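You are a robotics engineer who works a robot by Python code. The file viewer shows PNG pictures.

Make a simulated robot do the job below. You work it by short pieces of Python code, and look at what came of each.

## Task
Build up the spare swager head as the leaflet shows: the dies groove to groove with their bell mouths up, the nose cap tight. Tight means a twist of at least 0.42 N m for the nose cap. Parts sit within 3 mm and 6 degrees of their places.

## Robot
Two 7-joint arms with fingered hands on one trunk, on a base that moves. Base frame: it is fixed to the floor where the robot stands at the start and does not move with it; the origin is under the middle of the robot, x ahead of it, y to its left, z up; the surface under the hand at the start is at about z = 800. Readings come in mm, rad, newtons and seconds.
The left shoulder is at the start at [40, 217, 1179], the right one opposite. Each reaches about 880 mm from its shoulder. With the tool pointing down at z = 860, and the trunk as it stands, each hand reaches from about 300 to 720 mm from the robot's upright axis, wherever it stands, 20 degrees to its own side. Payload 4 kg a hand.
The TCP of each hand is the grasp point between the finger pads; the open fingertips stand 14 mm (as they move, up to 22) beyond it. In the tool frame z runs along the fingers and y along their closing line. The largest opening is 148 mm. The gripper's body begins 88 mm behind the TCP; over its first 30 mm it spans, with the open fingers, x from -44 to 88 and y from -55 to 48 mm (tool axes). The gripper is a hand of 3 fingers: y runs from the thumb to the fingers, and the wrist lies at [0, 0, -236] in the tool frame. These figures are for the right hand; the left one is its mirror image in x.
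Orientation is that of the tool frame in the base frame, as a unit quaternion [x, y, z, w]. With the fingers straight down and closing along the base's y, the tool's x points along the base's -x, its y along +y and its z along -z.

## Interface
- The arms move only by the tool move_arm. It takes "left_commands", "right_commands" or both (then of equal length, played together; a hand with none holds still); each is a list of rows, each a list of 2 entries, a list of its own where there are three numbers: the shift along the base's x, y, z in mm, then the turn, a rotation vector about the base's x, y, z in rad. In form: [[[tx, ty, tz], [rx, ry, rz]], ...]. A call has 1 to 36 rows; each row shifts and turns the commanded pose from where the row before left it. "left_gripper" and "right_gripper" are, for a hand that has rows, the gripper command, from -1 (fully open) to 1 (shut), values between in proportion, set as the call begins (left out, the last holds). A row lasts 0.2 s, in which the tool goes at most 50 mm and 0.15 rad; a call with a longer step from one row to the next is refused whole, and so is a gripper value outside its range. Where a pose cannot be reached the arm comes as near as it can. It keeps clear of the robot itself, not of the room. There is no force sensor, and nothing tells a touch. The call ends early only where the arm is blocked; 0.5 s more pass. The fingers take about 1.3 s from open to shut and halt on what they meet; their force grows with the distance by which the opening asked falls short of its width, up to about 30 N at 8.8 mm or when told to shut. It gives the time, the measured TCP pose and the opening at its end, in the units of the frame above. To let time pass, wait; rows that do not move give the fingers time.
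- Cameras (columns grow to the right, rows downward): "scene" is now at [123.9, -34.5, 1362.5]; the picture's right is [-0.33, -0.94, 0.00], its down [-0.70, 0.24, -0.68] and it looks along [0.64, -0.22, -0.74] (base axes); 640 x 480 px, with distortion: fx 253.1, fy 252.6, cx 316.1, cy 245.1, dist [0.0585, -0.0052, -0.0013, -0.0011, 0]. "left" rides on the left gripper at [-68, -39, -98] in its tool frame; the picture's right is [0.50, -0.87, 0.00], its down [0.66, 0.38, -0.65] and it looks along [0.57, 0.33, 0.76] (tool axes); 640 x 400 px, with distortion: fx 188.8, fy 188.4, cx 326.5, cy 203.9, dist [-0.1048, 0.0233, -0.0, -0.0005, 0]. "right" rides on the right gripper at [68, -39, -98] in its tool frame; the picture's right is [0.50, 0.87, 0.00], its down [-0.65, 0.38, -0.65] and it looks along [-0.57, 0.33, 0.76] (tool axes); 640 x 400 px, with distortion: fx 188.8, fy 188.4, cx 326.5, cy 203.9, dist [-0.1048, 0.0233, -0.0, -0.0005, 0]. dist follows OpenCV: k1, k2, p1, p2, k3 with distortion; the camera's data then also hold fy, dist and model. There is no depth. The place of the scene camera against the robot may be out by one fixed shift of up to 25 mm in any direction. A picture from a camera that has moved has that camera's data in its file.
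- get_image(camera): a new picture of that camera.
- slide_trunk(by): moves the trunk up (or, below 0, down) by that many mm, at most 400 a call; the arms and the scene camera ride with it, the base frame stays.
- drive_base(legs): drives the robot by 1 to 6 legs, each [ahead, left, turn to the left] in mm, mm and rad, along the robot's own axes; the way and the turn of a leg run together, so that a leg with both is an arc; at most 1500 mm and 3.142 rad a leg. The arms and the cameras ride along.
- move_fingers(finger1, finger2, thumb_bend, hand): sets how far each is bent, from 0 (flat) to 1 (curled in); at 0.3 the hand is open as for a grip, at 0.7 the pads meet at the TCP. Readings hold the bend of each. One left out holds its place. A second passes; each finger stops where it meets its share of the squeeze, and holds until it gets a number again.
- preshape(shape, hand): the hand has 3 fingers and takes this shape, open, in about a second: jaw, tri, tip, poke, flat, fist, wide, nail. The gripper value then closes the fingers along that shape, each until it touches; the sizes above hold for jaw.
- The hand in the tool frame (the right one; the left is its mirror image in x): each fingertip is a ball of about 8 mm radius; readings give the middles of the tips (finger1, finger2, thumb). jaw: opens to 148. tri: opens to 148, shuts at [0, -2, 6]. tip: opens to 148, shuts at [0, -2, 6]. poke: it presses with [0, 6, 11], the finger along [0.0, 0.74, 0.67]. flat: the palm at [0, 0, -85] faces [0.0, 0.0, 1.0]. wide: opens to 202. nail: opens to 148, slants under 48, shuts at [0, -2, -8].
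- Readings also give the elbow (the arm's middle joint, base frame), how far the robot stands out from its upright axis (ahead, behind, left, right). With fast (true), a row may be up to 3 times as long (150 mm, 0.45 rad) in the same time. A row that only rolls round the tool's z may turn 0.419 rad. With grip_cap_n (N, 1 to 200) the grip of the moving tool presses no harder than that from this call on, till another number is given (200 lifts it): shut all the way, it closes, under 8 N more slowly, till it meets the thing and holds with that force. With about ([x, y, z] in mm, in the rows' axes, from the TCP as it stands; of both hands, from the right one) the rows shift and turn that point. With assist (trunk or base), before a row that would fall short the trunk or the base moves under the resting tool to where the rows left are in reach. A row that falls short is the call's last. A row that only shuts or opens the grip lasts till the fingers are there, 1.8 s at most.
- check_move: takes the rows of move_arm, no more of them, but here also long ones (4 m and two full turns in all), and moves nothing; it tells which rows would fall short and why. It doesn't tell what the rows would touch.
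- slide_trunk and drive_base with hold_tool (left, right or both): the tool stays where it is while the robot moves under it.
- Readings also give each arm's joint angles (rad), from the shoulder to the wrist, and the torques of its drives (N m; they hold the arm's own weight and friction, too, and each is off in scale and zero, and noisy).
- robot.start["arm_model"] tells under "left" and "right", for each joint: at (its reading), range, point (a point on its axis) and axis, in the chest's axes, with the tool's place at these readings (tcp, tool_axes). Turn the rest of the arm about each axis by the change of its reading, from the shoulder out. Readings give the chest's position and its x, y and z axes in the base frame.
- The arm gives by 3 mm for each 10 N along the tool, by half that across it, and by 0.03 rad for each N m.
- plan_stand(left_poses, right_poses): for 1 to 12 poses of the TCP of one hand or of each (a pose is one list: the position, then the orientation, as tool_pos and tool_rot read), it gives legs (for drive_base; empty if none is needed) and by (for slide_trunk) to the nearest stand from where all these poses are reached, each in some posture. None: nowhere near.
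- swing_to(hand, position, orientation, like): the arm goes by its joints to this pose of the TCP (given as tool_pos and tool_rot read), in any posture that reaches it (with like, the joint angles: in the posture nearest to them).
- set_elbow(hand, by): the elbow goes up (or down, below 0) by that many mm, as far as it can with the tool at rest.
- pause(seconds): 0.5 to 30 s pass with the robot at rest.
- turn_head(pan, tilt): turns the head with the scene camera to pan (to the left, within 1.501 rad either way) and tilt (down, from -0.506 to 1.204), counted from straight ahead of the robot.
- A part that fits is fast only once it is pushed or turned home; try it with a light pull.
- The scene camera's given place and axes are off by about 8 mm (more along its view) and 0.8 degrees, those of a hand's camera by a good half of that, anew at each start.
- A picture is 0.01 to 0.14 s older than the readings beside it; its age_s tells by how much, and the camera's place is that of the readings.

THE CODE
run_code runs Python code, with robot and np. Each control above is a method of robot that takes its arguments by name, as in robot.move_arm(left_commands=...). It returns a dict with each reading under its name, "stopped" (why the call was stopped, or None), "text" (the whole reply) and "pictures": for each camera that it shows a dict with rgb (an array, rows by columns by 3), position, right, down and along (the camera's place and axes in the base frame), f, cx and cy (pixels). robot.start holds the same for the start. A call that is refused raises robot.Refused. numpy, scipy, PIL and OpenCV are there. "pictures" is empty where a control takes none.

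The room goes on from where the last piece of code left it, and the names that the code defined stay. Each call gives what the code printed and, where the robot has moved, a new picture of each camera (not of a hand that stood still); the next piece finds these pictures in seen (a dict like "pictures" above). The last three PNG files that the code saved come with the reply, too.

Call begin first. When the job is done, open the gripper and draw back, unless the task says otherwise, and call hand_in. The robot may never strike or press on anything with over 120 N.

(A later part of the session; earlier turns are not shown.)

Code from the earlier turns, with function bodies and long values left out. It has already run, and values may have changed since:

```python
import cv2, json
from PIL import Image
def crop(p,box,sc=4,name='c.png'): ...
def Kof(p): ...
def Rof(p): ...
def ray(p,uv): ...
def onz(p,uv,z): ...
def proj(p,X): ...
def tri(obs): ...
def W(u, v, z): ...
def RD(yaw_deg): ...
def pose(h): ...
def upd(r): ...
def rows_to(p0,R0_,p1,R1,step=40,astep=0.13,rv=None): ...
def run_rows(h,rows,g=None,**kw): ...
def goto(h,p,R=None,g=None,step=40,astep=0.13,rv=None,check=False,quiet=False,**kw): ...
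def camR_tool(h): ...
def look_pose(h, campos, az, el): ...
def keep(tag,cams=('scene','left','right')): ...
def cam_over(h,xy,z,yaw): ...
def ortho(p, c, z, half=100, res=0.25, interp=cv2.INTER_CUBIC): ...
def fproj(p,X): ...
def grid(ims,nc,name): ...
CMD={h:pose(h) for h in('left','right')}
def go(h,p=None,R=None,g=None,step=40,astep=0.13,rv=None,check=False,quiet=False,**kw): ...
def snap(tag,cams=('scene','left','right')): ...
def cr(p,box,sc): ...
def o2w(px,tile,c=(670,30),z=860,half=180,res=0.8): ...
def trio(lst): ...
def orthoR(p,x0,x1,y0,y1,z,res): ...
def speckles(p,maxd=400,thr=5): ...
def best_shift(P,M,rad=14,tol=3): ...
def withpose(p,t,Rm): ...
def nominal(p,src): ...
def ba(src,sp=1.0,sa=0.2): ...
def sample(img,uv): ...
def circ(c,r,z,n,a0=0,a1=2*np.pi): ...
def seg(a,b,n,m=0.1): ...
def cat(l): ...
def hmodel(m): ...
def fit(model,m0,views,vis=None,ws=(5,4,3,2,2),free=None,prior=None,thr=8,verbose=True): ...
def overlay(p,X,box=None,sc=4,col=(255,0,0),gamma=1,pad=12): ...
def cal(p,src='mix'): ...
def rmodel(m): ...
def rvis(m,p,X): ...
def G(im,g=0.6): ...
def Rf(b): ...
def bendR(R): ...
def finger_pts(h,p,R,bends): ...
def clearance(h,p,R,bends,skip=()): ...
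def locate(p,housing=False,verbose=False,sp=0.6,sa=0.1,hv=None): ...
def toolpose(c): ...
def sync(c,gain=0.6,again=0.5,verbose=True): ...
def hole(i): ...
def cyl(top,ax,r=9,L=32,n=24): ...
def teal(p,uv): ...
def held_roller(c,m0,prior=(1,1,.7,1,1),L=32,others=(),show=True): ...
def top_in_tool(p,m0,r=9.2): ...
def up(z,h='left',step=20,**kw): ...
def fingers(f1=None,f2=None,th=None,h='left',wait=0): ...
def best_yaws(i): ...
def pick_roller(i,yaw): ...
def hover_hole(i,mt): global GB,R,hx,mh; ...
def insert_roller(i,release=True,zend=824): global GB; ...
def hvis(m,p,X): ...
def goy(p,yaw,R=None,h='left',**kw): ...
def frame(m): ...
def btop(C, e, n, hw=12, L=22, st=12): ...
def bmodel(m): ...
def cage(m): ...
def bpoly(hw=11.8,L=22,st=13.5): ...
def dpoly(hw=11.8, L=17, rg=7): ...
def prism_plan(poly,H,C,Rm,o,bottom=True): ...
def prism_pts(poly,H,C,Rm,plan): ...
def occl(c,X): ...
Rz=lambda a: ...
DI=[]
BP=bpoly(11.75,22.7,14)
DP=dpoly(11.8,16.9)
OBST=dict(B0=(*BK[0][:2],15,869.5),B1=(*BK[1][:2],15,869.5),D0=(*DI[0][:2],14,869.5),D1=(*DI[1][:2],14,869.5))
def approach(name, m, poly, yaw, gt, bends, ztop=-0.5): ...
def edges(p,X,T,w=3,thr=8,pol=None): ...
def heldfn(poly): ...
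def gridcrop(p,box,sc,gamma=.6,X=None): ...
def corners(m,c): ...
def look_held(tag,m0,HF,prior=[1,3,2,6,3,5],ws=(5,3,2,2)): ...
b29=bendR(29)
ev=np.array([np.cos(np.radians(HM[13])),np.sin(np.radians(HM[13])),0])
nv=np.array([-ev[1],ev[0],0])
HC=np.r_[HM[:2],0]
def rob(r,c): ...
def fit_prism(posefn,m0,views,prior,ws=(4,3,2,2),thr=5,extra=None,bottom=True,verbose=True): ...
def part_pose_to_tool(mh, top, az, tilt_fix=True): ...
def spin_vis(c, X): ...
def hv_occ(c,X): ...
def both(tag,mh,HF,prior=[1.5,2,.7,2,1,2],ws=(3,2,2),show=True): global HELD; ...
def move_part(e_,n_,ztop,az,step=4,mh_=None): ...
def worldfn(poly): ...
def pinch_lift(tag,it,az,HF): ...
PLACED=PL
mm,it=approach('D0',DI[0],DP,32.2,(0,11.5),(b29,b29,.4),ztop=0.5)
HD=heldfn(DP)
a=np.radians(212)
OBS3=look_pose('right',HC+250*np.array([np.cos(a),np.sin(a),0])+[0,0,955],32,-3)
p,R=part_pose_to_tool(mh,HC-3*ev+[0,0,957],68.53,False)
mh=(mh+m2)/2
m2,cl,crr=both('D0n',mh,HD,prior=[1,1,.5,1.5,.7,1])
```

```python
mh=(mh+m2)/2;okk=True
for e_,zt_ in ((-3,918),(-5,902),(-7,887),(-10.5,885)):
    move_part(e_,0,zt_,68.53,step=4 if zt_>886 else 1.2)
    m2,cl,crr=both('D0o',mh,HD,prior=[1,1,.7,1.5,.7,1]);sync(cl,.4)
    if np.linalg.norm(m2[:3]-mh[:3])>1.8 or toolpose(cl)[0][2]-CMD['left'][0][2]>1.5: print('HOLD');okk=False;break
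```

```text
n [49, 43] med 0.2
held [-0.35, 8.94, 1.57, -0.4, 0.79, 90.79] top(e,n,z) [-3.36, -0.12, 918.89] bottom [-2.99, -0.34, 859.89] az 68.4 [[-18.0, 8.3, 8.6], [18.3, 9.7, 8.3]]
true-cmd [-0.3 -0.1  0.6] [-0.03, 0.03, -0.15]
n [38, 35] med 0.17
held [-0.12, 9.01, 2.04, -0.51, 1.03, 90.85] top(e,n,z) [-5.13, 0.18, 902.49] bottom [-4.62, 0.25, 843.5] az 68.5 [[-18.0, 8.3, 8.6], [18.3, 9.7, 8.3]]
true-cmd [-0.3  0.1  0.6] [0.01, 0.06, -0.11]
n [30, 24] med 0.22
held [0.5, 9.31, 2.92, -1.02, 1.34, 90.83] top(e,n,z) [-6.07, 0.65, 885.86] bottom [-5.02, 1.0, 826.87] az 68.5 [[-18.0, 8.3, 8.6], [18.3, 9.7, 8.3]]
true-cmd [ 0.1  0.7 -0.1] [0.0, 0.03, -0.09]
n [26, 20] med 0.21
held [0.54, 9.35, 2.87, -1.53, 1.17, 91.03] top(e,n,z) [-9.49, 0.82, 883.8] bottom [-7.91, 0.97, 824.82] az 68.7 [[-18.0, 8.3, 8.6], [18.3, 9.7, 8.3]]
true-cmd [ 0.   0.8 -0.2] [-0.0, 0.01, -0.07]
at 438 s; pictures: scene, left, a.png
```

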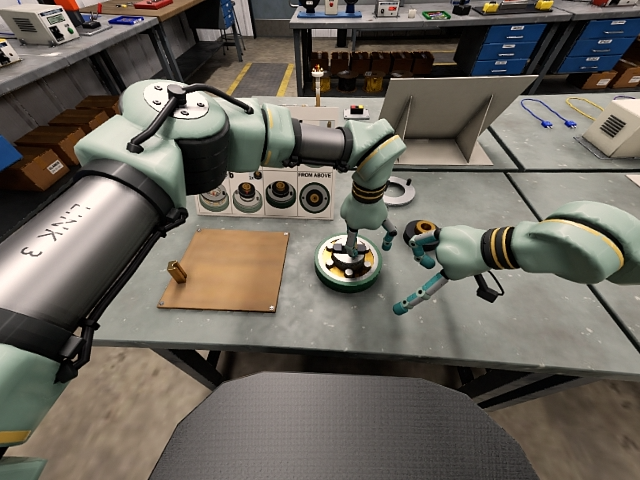

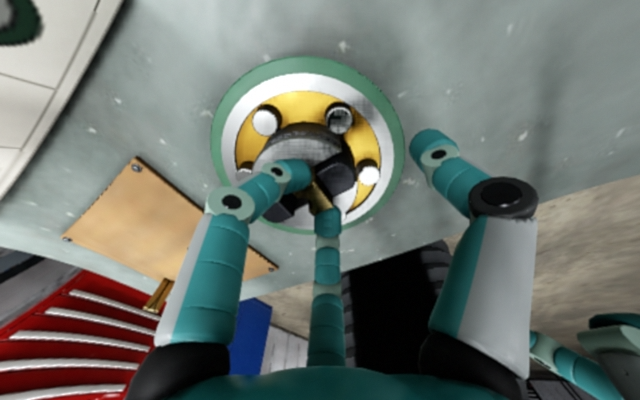

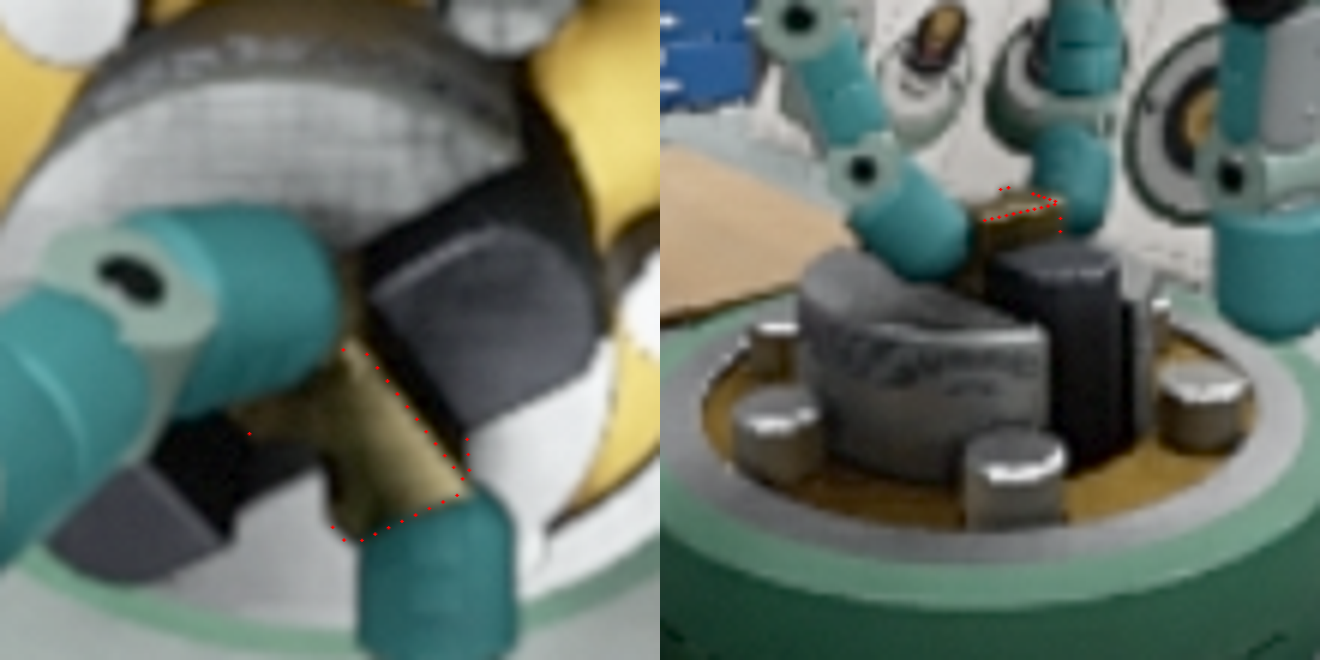

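```python
move_part(-11.2,-0.3,882.3,68.53,step=1)
m2,cl,crr=both('D0p',mh,HD,prior=[1,1,.7,1.5,.7,1],show=False)
r=fingers(.585,.585,wait=1);print(r['left_fingertips'])
up(920,step=10)
HELD=None;PLACED.append((HC-10*ev,8.5,874.6))
VS=[]
d=snap('DD',['right']);VS.append(locate(d['right'],True,hv=hv_occ))
for k,(y,e_) in enumerate([(8.5,0),(68.5,0),(128.5,0)]):
    goy(HC+e_*ev+[0,0,920],y,quiet=True);d=snap('DD%d'%k,['left']);c=locate(d['left'],True,hv=hv_occ);sync(c);VS.append(c)
ims=[];PL=list(PLACED)
for i,(m0,poly) in enumerate((([29,0,874.6,68.5,0],BP),([-29.8,0,874.6,248.5,0],BP),([-10,0,874.8,68.5,0],DP))):
    PLACED=PL[:i]+PL[i+1:]
    m,Xs=fit_prism(worldfn(poly),m0,VS,[2,1,1,2,1],extra=spin_vis,thr=3);print(np.round(m,2).tolist())
    PL[i]=(HC+m[0]*ev,PL[i][1],874.6)
PLACED=PL
def slotview(c,z=874.8,res=0.12,he=48,hn=22):
    es=np.arange(he,-he,-res);ns=np.arange(-hn,hn,res)
    X=HC+[0,0,z]+es[None,:,None]*ev+ns[:,None,None]*nv
    uv=fproj(c,X.reshape(-1,3)).reshape(len(ns),len(es),2).astype(np.float32)
    im=G(cv2.remap(c['rgb'],uv[...,0],uv[...,1],cv2.INTER_CUBIC),.6).copy()
    for e_ in range(-45,46,5):
        x=int((he-e_)/res);cv2.line(im,(x,0),(x,12),(255,0,0),1);cv2.putText(im,str(e_),(x-10,25),0,.4,(255,0,0),1)
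    return im
grid([slotview(c) for c in VS[1:]],2,'a.png')
```

```text
n [23, 19] med 0.28
held [0.37, 9.38, 2.67, -2.08, 1.0, 91.03] top(e,n,z) [-11.37, 0.55, 881.3] bottom [-9.22, 0.56, 822.33] az 68.7 [[-18.0, 8.3, 8.6], [18.3, 9.7, 8.3]]
[[-26.8, 15.2, 5.5], [26.8, 15.2, 5.7], [0.2, -65.2, 6.4]]
true-cmd [ 0.9 -0.8 -0.3] [-0.05, -0.27, 0.02]
true-cmd [-0.6  0.4  0.3] [0.15, 0.2, 0.0]
true-cmd [-0.5  0.  -0. ] [0.28, -0.07, 0.25]
n [42, 38, 56, 54] med 0.35
[29.06, -0.15, 875.07, 69.81, -1.14]
n [47, 44, 41, 40] med 0.22
[-29.44, -0.37, 875.02, 248.52, 0.68]
n [33, 50, 51, 45] med 0.29
[-9.31, 0.15, 875.51, 68.74, -0.6]
at 449 s; pictures: scene, left, a.png
```

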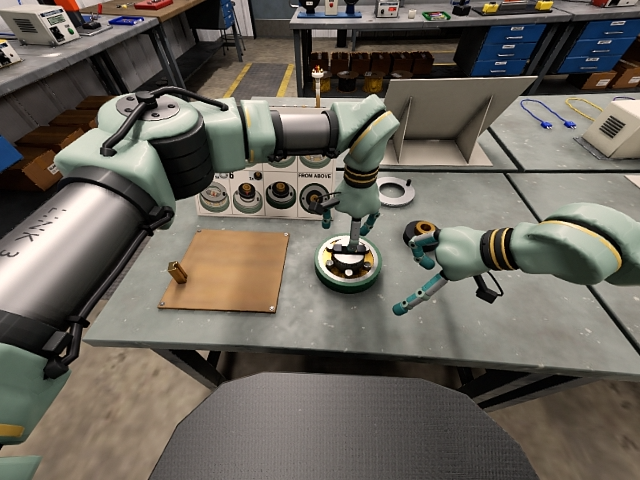

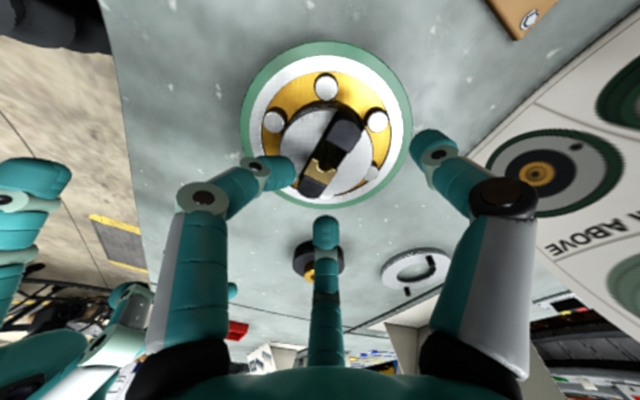

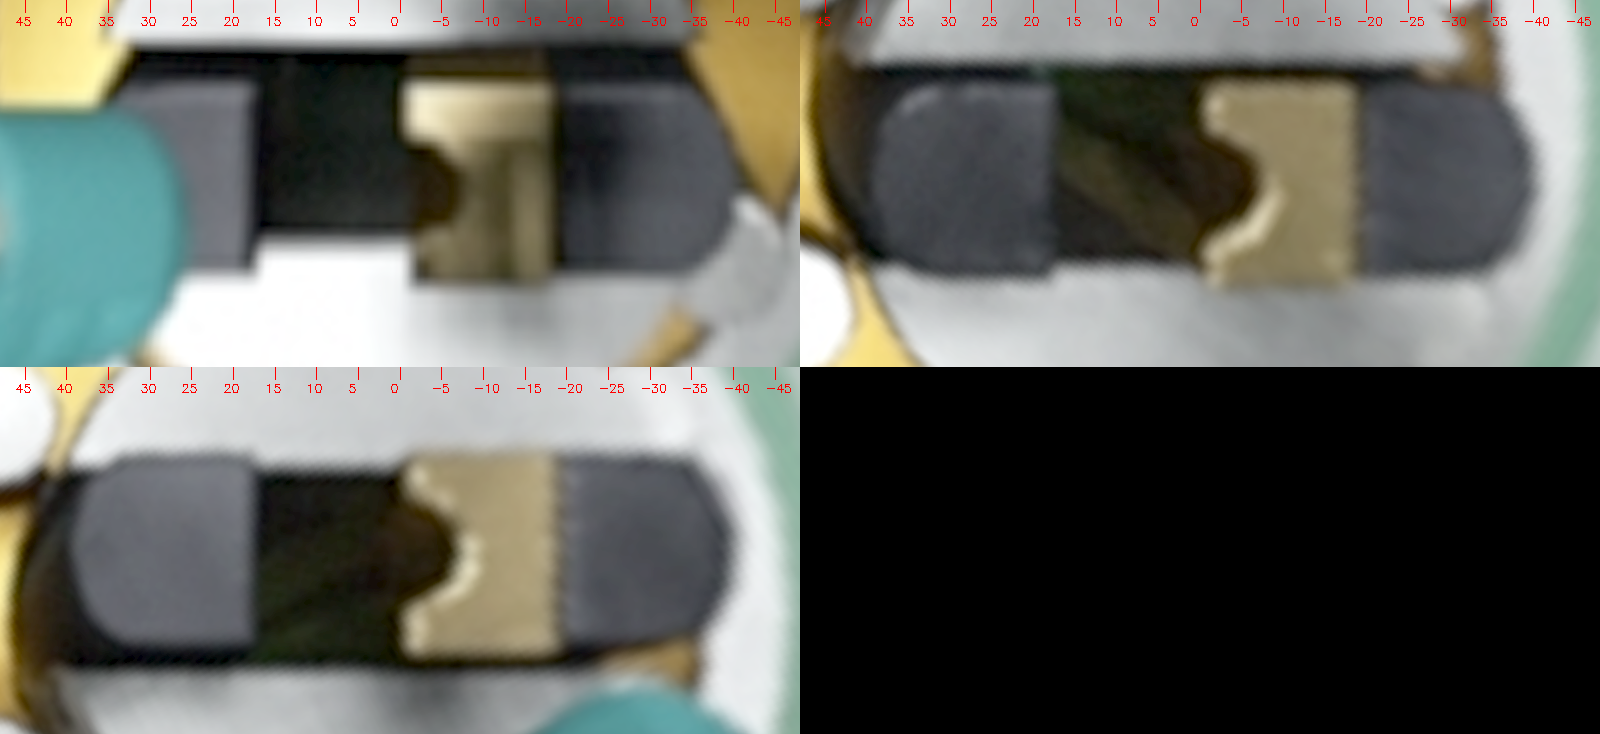

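```python
up(935)
mm,it=approach('D1',DI[1],DP,-6.2,(0,11.1),(b29,b29,.4),ztop=0.3)
for az in (160,170,180):
    a=np.radians(az)
    O=look_pose('right',HC+225*np.array([np.cos(a),np.sin(a),0])+[0,0,935],az-180,0)
    print(az,O[0]);go('right',*O,check=True)
```

```text
clearance (1000000000.0, None)
true-cmd [-1.5 -0.4  0.4] [0.0, 0.1, -0.11]
n [65] med 0.13
delta [-0.2  0.   0.   0.8]
true-cmd [0.2 0.1 0.5] [-0.08, 0.06, -0.09]
n [68] med 0.12
delta [-0.2  0.1  0.   0.5] in tool [ 0.4 11.1  0.8] [[-26.8, 15.2, 5.5], [26.8, 15.2, 5.7], [0.2, -65.2, 6.4]]
160 [ 484.7 -223.8  930.1]
right hand would fall short: row 3, 4, 5, 6, 7 (row 3: joint 5 at its end (1 is at the shoulder); short by 15.0 mm and 0.122 rad; another posture of the arm reaches the last pose; with assist the robot looks for a place from which the rows are in reach)
right fingertips at the last pose, as now bent (base frame): [[476.0, -125.0, 896.0], [437.0, -206.0, 945.0], [411.0, -296.0, 895.0]]
170 [ 480.2 -240.6  930.1]
right hand would fall short: row 3, 4, 5, 6 (row 3: joint 5 at its end (1 is at the shoulder); short by 15.0 mm and 0.122 rad; another posture of the arm reaches the last pose; with assist the robot looks for a place from which the rows are in reach)
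right fingertips at the last pose, as now bent (base frame): [[455.0, -144.0, 896.0], [431.0, -231.0, 945.0], [420.0, -324.0, 895.0]]
180 [ 478.8 -257.9  930.1]
right hand would fall short: row 3, 4, 5 (row 3: joint 5 at its end (1 is at the shoulder); short by 12.0 mm and 0.087 rad; the last pose is in reach with the trunk moved by 50.0 mm; with assist the robot looks for a place from which the rows are in reach)
right fingertips at the last pose, as now bent (base frame): [[437.0, -167.0, 896.0], [428.0, -257.0, 944.0], [434.0, -350.0, 895.0]]
at 458 s; pictures: scene, left, a.png
```

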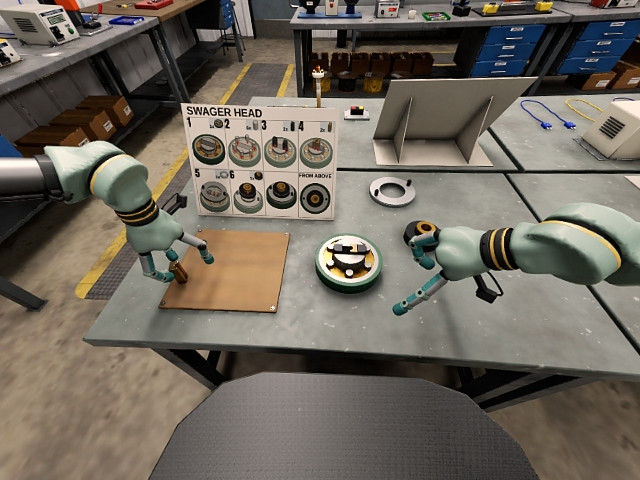

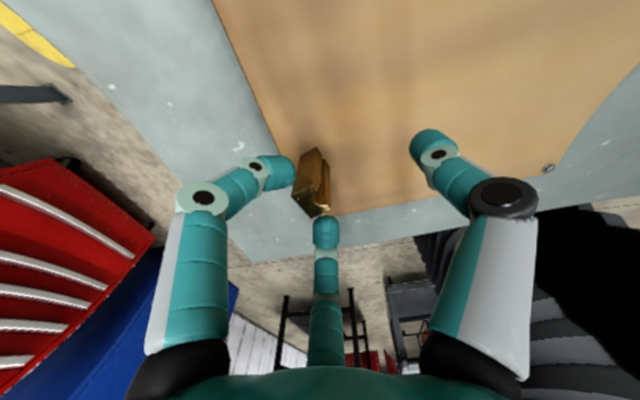

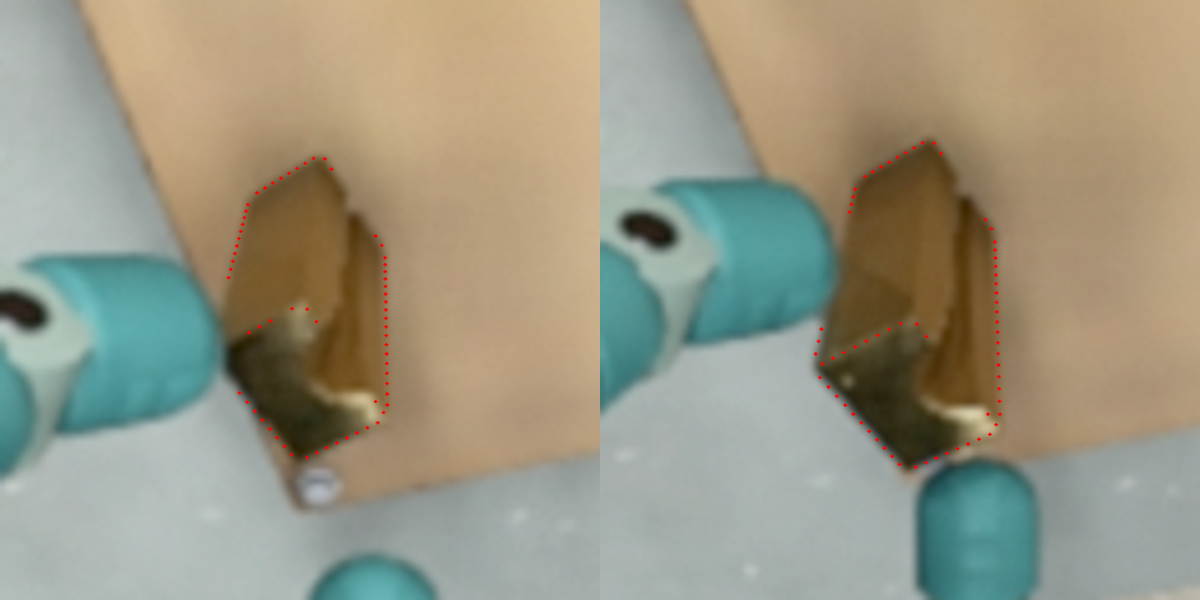

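```python
mh=pinch_lift('D1',it,-89.5,HD)
def reach(h,p,R):
    rows=rows_to(*CMD[h],p,R,20,.08);return 'every row' in robot.check_move(**{h+'_commands':rows[:36]})['text']
for az,laz,el in [(165,10,-20),(165,10,-30),(165,15,-12),(170,15,-20),(170,20,-12),(175,20,-15),(175,25,-8),(180,25,-10)]:
    a=np.radians(az)
    O=look_pose('right',HC+215*np.array([np.cos(a),np.sin(a),0])+[0,0,945],laz,el)
    print(az,laz,el,O[0],reach('right',*O))
```

```text
[[-18.8, 8.0, 8.9], [17.8, 9.1, 8.8], [0.2, -65.2, 6.4]]
n [58] med 0.13
[0.5, 8.56, 0.75, -2.17, -0.24, -89.94] top [660.9 143.3 869.4] low z 810.1 [[-18.8, 8.0, 8.9], [17.8, 9.1, 8.8], [0.2, -65.2, 6.4]]
n [59] med 0.11
[0.08, 8.35, 1.12, -0.47, -0.28, -90.22] top [661.8 145.1 879.2] low z 820.1 [[-18.8, 8.0, 8.9], [17.8, 9.1, 8.8], [0.2, -65.2, 6.4]]
165 10 -20 [ 485.2 -182.1  897.5] True
165 10 -30 [ 475.3 -183.8  878.1] True
165 15 -12 [ 488.3 -170.8  914.2] False
170 15 -20 [ 479.  -190.5  897.5] True
170 20 -12 [ 481.1 -178.9  914.2] True
175 20 -15 [ 477.  -198.1  907.9] True
175 25 -8 [ 476.3 -186.9  922.7] False
180 25 -10 [ 474.7 -206.   918.4] True
at 463 s; pictures: scene, left, a.png
```

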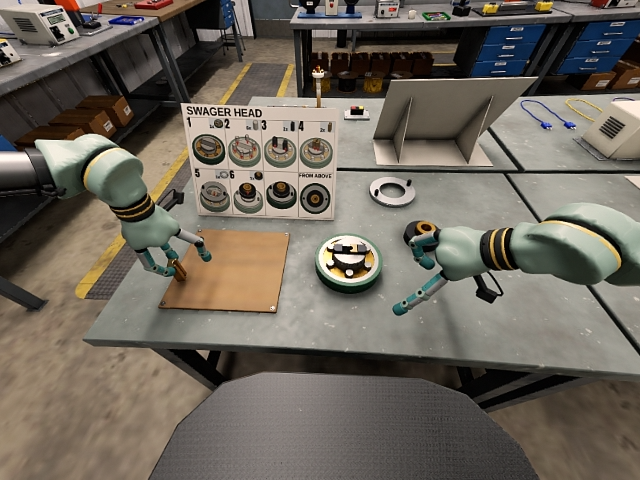

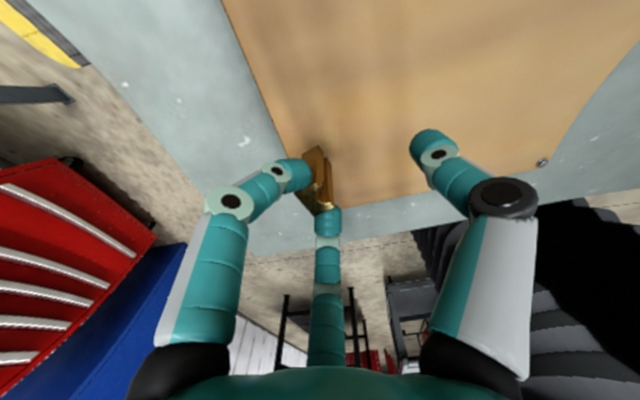

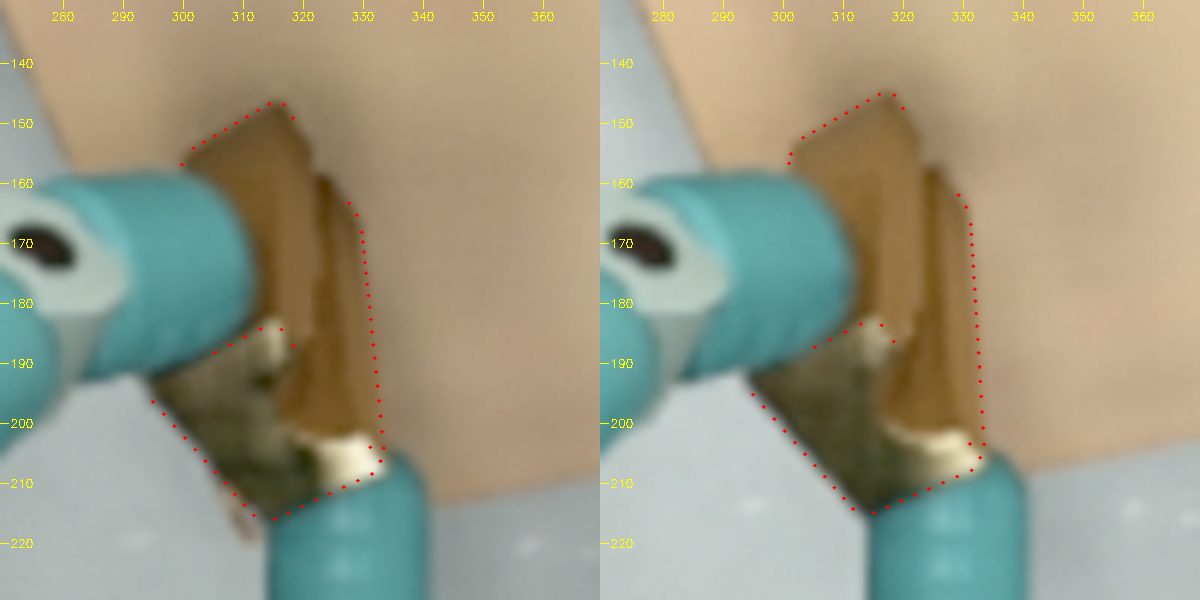

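```python
OBST.pop('D1')
up(957,step=15)
p,R=part_pose_to_tool(mh,HC+8.2*ev+[0,0,957],248.6,False)
goy(p,-21.5,R=R,step=20,astep=0.1)
a=np.radians(165);OBS4=look_pose('right',HC+215*np.array([np.cos(a),np.sin(a),0])+[0,0,945],10,-20)
go('right',*OBS4,step=20,astep=.08)
move_part(8.2,0,942,248.6,step=5)
upd(robot.pause(seconds=0.5))
m2,cl,crr=both('D1m',mh,HD,prior=[1,1,.5,1.5,.7,1]);sync(cl,.9)
mh=(mh+m2)/2
move_part(8.2,0,938,248.6,step=2)
m2,cl,crr=both('D1n',mh,HD,prior=[1,1,.5,1.5,.7,1]);sync(cl,.8)
```

```text
left at [ 578.  -259.6  959.3] err [-0.5 -1.9  1.2] ang [-0.2 -0.2 -0.1] w 60.0 q7 -0.897
right at [ 484.1 -182.   897.9] err [-1.1  0.1  0.4] ang [-0.1  0.1 -0.2] w 168.0 q7 2.906
n [60, 44] med 0.18
held [-0.17, 8.3, 1.39, -0.21, -0.56, -90.53] top(e,n,z) [9.2, -1.03, 942.11] bottom [9.32, -1.61, 883.11] az -111.7 [[-18.8, 8.0, 8.9], [17.8, 9.1, 8.8]]
true-cmd [1.1 0.7 0.4] [-0.2, -0.23, -0.02]
n [60, 48] med 0.18
held [-0.05, 8.31, 1.4, -0.49, -0.58, -90.46] top(e,n,z) [9.31, 0.7, 938.42] bottom [9.69, 0.69, 879.42] az -111.7 [[-18.8, 8.0, 8.9], [17.8, 9.1, 8.8]]
true-cmd [-0.3  1.3  0.6] [-0.05, 0.18, -0.2]
at 474 s; pictures: scene, right, left, a.png
```

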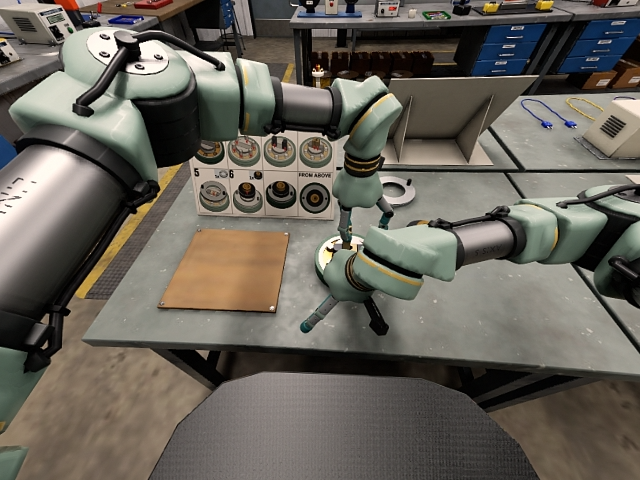

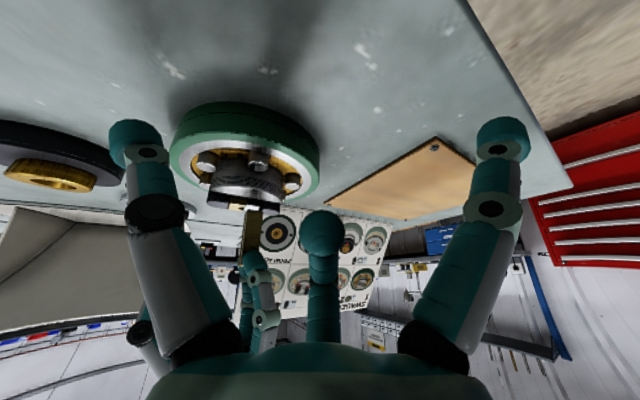

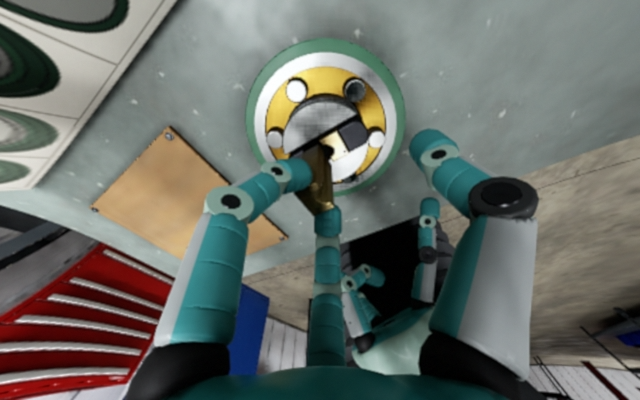

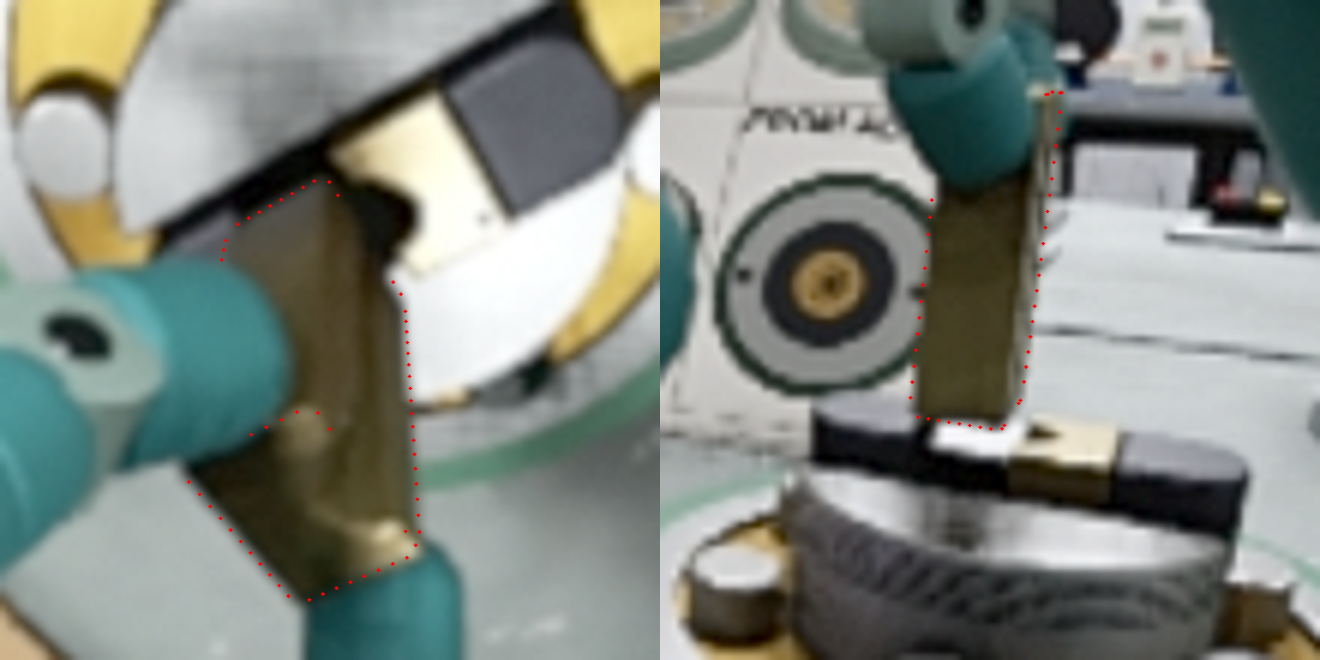

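```python
def sideview(c,n_,z0=858,z1=900,e0=-22,e1=38,res=0.09):
    es=np.arange(e1,e0,-res);zs=np.arange(z1,z0,-res)
    X=HC+n_*nv+es[None,:,None]*ev+zs[:,None,None]*np.array([0,0,1.])
    uv=fproj(c,X.reshape(-1,3)).reshape(len(zs),len(es),2).astype(np.float32)
    im=G(cv2.remap(c['rgb'],uv[...,0],uv[...,1],cv2.INTER_CUBIC),.6).copy()
    for e_ in range(e0+2,e1,5):
        x=int((e1-e_)/res);cv2.line(im,(x,0),(x,12),(255,0,0),1);cv2.putText(im,str(e_),(x-10,25),0,.4,(255,0,0),1)
    for z in range(z0+2,z1,5):
        y=int((z1-z)/res);cv2.line(im,(0,y),(10,y),(255,0,0),1);cv2.putText(im,str(z),(12,y+4),0,.4,(255,0,0),1)
    for e_ in(17.3,-1.0):
        x=int((e1-e_)/res)
        for y in range(30,len(zs),14):cv2.circle(im,(x,y),1,(255,0,0),-1)
    return im
mh=(mh+m2)/2
move_part(7.8,0,936.5,248.6,step=1)
m2,cl,crr=both('D1o',mh,HD,prior=[1,1,.5,1.5,.7,1],show=False);sync(cl,0)
grid([sideview(crr,11.8),sideview(cl,-11.8)],2,'a.png')
```

```text
n [60, 46] med 0.18
held [0.05, 8.31, 1.4, 0.21, -0.71, -90.65] top(e,n,z) [6.95, 0.68, 936.61] bottom [6.65, 0.66, 877.61] az -111.4 [[-18.8, 8.0, 8.9], [17.8, 9.1, 8.8]]
true-cmd [-0.8 -0.6  0.2] [-0.01, 0.21, 0.24]
at 475 s; pictures: scene, a.png
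```

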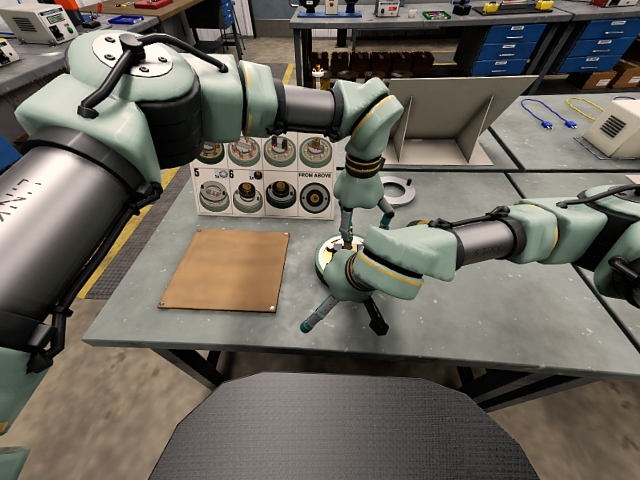

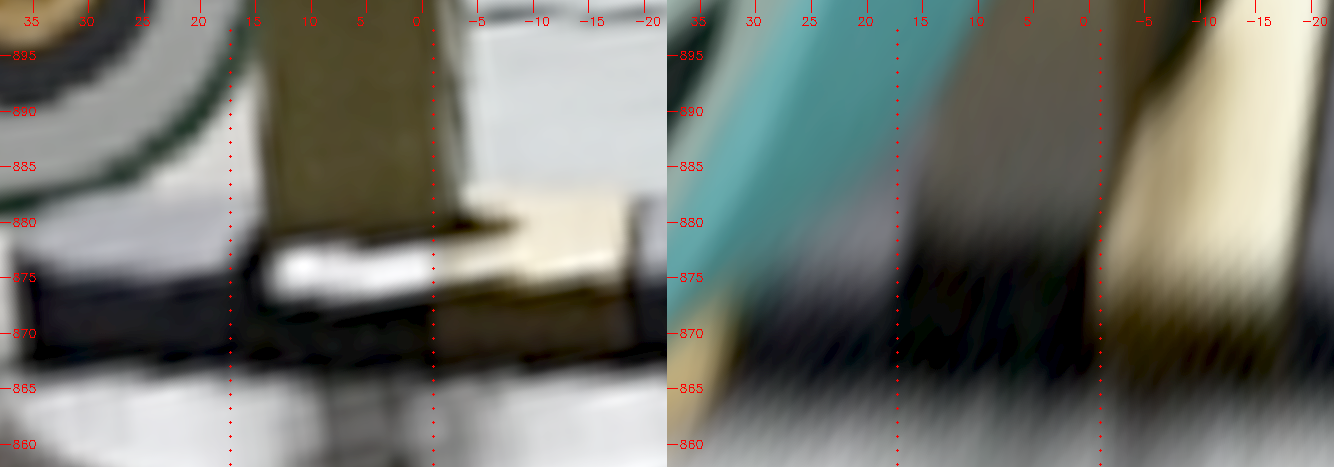

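```python
def foot(m,cl):
    poly,H,C,Rm=HD(m,cl);B=C-H*Rm[:,2];return np.array([(B-HC)@ev,(B-HC)@nv,B[2]])
def nudge(de=0,dn=0,dz=0,step=1.5): go('left',CMD['left'][0]+de*ev+dn*nv+[0,0,dz],step=step,quiet=True)
TE=8.05
for k in range(5):
    f=foot(m2,cl);err=np.array([TE-f[0],0.1-f[1]])
    if abs(err[0])<0.25 and abs(err[1])<0.6:break
    nudge(*(0.8*err),(877-f[2])*0.6)
    m2,cl,crr=both('D1o',mh,HD,prior=[1,1,.5,1.5,.7,1],show=False)
grid([sideview(crr,11.8),sideview(cl,-11.8)],2,'a.png')
```

```text
n [59, 47] med 0.17
held [-0.2, 8.31, 1.44, -0.35, -0.55, -90.56] top(e,n,z) [6.96, 0.24, 936.38] bottom [7.23, 0.34, 877.38] az -111.3 [[-18.8, 8.0, 8.9], [17.8, 9.1, 8.8]]
n [60, 47] med 0.17
held [-0.01, 8.28, 1.37, -0.25, -0.72, -90.69] top(e,n,z) [8.13, 0.17, 936.41] bottom [8.29, 0.1, 877.41] az -111.4 [[-18.8, 8.0, 8.9], [17.8, 9.1, 8.8]]
at 476 s; pictures: scene, a.png
```

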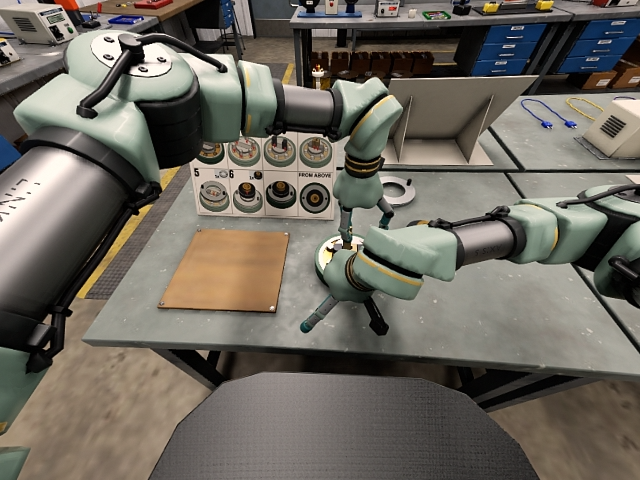

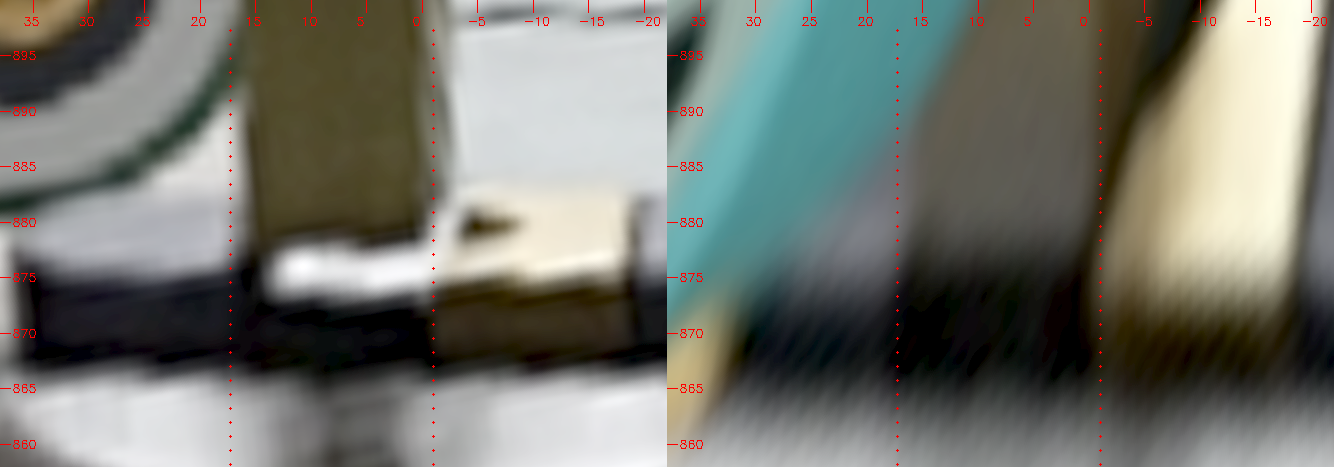

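```python
ims=[]
for k in range(3):
    nudge(dz=-2,step=1)
    m2,cl,crr=both('D1p',mh,HD,prior=[1,1,1.5,1.5,.7,1],show=False);print('tool z true-cmd',toolpose(cl)[0]-CMD['left'][0])
    ims.append(sideview(crr,11.8,res=.12))
    if m2[2]<mh[2]-1.2 or toolpose(cl)[0][2]-CMD['left'][0][2]>1.5:print('HOLD');break
grid(ims,3,'a.png')
```

```text
n [59, 43] med 0.2
held [0.06, 8.46, 1.75, 0.17, -0.69, -90.45] top(e,n,z) [8.62, -0.03, 933.82] bottom [8.38, -0.07, 874.82] az -111.2 [[-18.8, 8.0, 8.9], [17.8, 9.1, 8.8]]
tool z true-cmd [-0.8 -0.8  0.3]
n [60, 44] med 0.15
held [-0.15, 8.33, 1.48, 0.26, -0.58, -90.51] top(e,n,z) [8.97, -0.68, 932.47] bottom [8.59, -0.64, 873.47] az -111.2 [[-18.8, 8.0, 8.9], [17.8, 9.1, 8.8]]
tool z true-cmd [-0.2 -0.6  0.7]
n [55, 46] med 0.13
held [-0.16, 8.35, 1.5, 0.29, -0.49, -90.47] top(e,n,z) [8.99, -0.03, 930.41] bottom [8.61, 0.08, 871.41] az -111.2 [[-18.8, 8.0, 8.9], [17.8, 9.1, 8.8]]
tool z true-cmd [-0.9 -0.3  0.7]
at 478 s; pictures: scene, left, a.png
```

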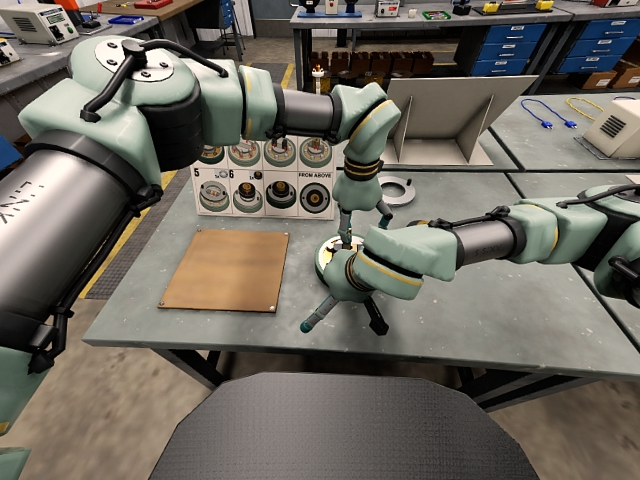

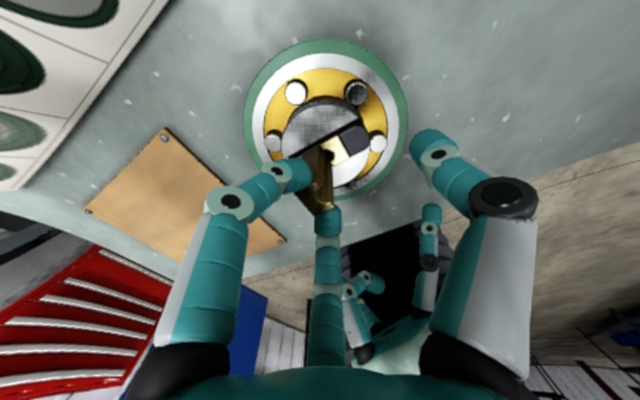

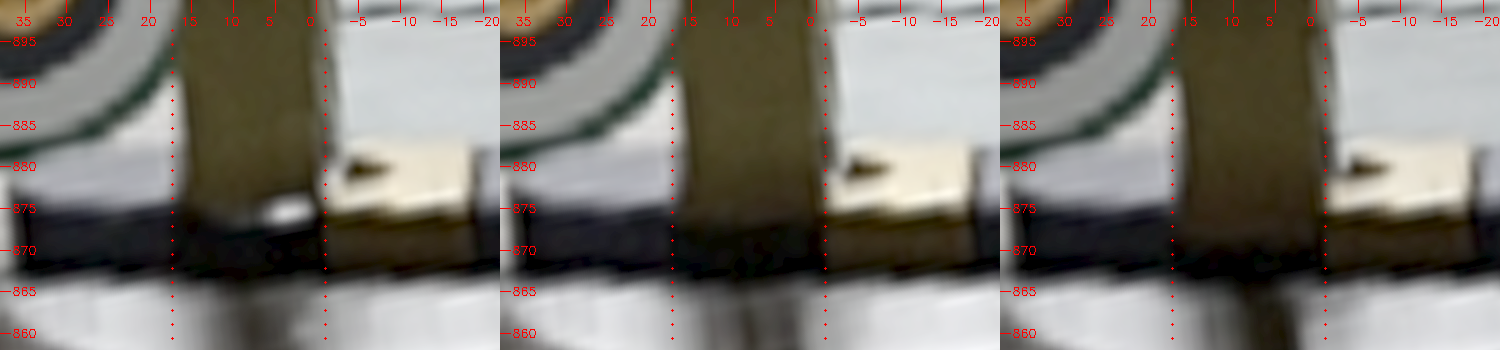

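```python
ims=[];okk=True
for dz in (-4,-5,-9,-10,-10,-6,-4):
    poly,H,C,Rm=HD(m2,cl)
    nudge(np.clip(0.5*(8.3-(C-HC)@ev),-.5,.5),np.clip(-0.5*((C-HC)@nv),-.5,.5),dz,step=2)
    m2,cl,crr=both('D1p',mh,HD,prior=[1,1,1.,1.5,.7,1],show=False);dd=toolpose(cl)[0]-CMD['left'][0];print('   tool true-cmd',dd)
    if m2[2]<mh[2]-1.3 or dd[2]>1.8:print('HOLD');okk=False;break
grid([sideview(crr,11.8),sideview(cl,-11.8)],2,'a.png')
```

```text
n [54, 42] med 0.21
held [0.15, 8.51, 1.85, -0.05, -1.32, -90.35] top(e,n,z) [8.43, 0.28, 924.9] bottom [8.41, -0.44, 865.9] az -111.0 [[-18.8, 8.0, 8.9], [17.8, 9.1, 8.8]]
   tool true-cmd [-1.  -0.7 -0.5]
n [45, 32] med 0.15
held [-0.23, 8.19, 1.26, -0.04, -0.59, -90.34] top(e,n,z) [8.67, -0.7, 920.36] bottom [8.62, -0.61, 861.36] az -111.0 [[-18.8, 8.0, 8.9], [17.8, 9.1, 8.8]]
   tool true-cmd [-0.3 -0.3 -0.6]
n [38, 27] med 0.17
held [-0.33, 8.27, 1.34, 0.15, -0.42, -90.56] top(e,n,z) [8.99, 0.08, 912.31] bottom [8.73, 0.26, 853.31] az -111.3 [[-18.8, 8.0, 8.9], [17.8, 9.1, 8.8]]
   tool true-cmd [-0.7  0.3  0.4]
n [35, 21] med 0.2
held [-0.05, 8.35, 1.57, -0.63, -0.45, -90.37] top(e,n,z) [7.57, 0.31, 900.83] bottom [8.15, 0.51, 841.84] az -111.1 [[-18.8, 8.0, 8.9], [17.8, 9.1, 8.8]]
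   tool true-cmd [-1.1 -0.8 -0.8]
n [32, 14] med 0.16
held [-0.22, 8.11, 1.09, -0.55, -0.54, -90.37] top(e,n,z) [7.76, -0.52, 891.2] bottom [8.28, -0.43, 832.2] az -111.1 [[-18.8, 8.0, 8.9], [17.8, 9.1, 8.8]]
   tool true-cmd [-0.6 -0.9 -0.9]
n [30, 13] med 0.15
held [-0.28, 8.06, 1.0, -0.32, -0.56, -90.29] top(e,n,z) [8.01, -0.35, 885.94] bottom [8.32, -0.18, 826.94] az -111.0 [[-18.8, 8.0, 8.9], [17.8, 9.1, 8.8]]
   tool true-cmd [-0.5 -0.9 -0.3]
n [29, 12] med 0.19
held [-0.44, 8.0, 1.02, -0.31, -0.4, -90.46] top(e,n,z) [8.3, -0.36, 881.61] bottom [8.59, -0.05, 822.61] az -111.2 [[-18.8, 8.0, 8.9], [17.8, 9.1, 8.8]]
   tool true-cmd [-0.5 -0.7 -0.6]
at 486 s; pictures: scene, left, a.png
```

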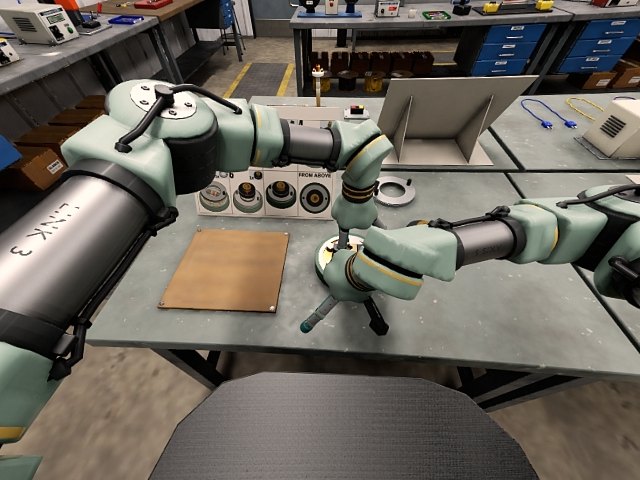

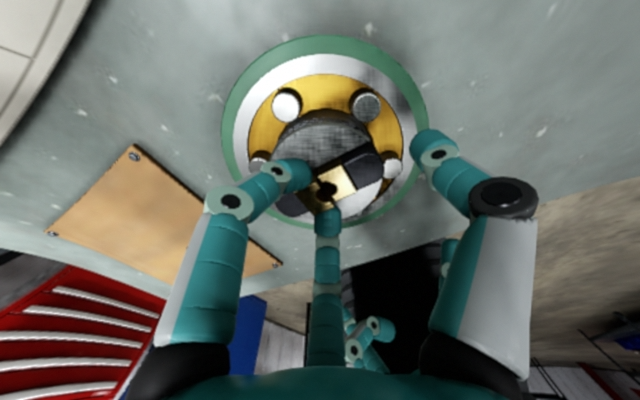

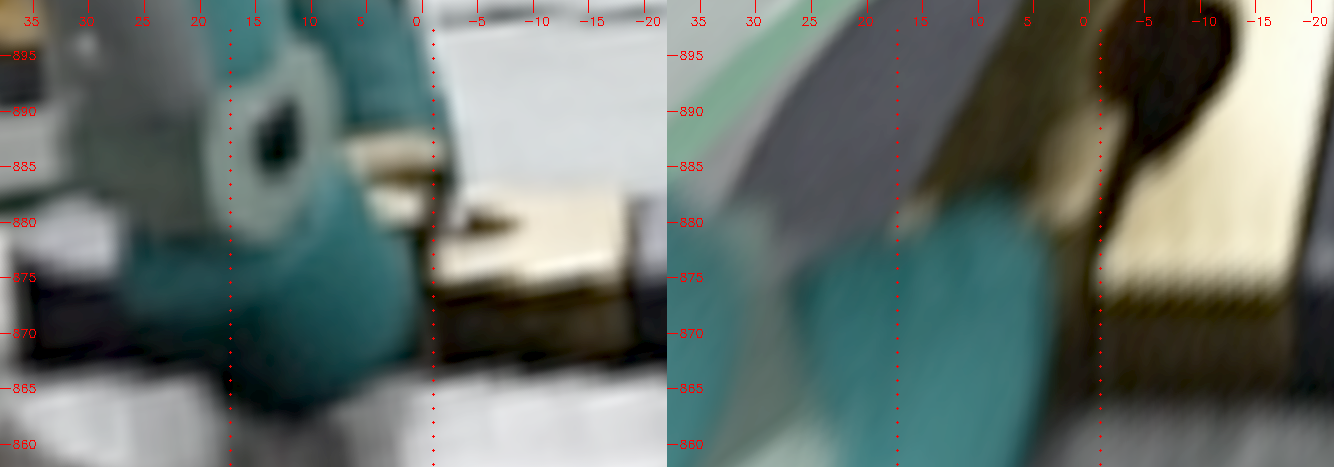

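```python
r=fingers(.585,.585,wait=1);print(r['left_fingertips'])
up(925,step=8)
HELD=None;PLACED.append((HC+8.4*ev,8.5,874.6))
d=snap('DE',['right']);crr=locate(d['right'],True,hv=hv_occ)
go('right',*OBS3,step=20,astep=.08);go('right',*look_pose('right',[400,-540,1000],55,-20))
fingers(.3,.3,.3)
VS=[crr]
for k,(y,e_) in enumerate([(8.5,0),(68.5,0),(128.5,0),(188.5,0)]):
    goy(HC+e_*ev+[0,0,915],y,quiet=True);d=snap('DE%d'%k,['left']);c=locate(d['left'],True,hv=hv_occ);sync(c);VS.append(c)
PL=list(PLACED)
for i,(m0,poly) in enumerate((([29,0,874.6,68.5,0],BP),([-29.8,0,874.6,248.5,0],BP),([-9.6,0,874.8,68.5,0],DP),([8.4,0,874.8,248.5,0],DP))):
    PLACED=PL[:i]+PL[i+1:]
    m,Xs=fit_prism(worldfn(poly),m0,VS,[2,1,1,2,1],extra=spin_vis,thr=3);print(np.round(m,2).tolist())
PLACED=PL
grid([slotview(c) for c in VS[1:]],2,'a.png')
Image.fromarray(sideview(crr,11.8,e0=-47,e1=47)).save('b.png')
```

```text
[[-25.9, 15.1, 6.6], [26.0, 14.7, 6.4], [0.2, -65.2, 6.4]]
right at [ 471.  -323.5  943.5] err [-1.5  0.6 -0.1] ang [-0.1  0.3 -0.4] w 168.0 q7 2.311
right at [ 464.6 -444.5  953.7] err [-2.3  0.5  1.2] ang [ 0.   0.1 -0.2] w 168.0 q7 1.066
true-cmd [-0.5 -0.9 -0.1] [0.07, -0.1, 0.33]
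true-cmd [-0.7 -0.  -0.5] [-0.01, 0.01, 0.14]
true-cmd [-1.3 -0.2  0.1] [0.3, 0.08, -0.16]
true-cmd [-0.6 -0.5  0.2] [-0.15, -0.03, 0.12]
n [41, 44, 54, 56, 45] med 0.3
[28.47, -0.25, 875.41, 68.07, -1.67]
n [50, 44, 41, 43, 45] med 0.24
[-29.16, -0.37, 875.45, 248.68, 0.66]
n [33, 34, 31, 34, 33] med 0.25
[-9.33, 0.02, 875.38, 68.42, 0.46]
n [32, 48, 35, 35, 26] med 0.29
[8.78, -0.48, 874.73, 247.69, -1.08]
at 504 s; pictures: scene, right, left, a.png, b.png
```

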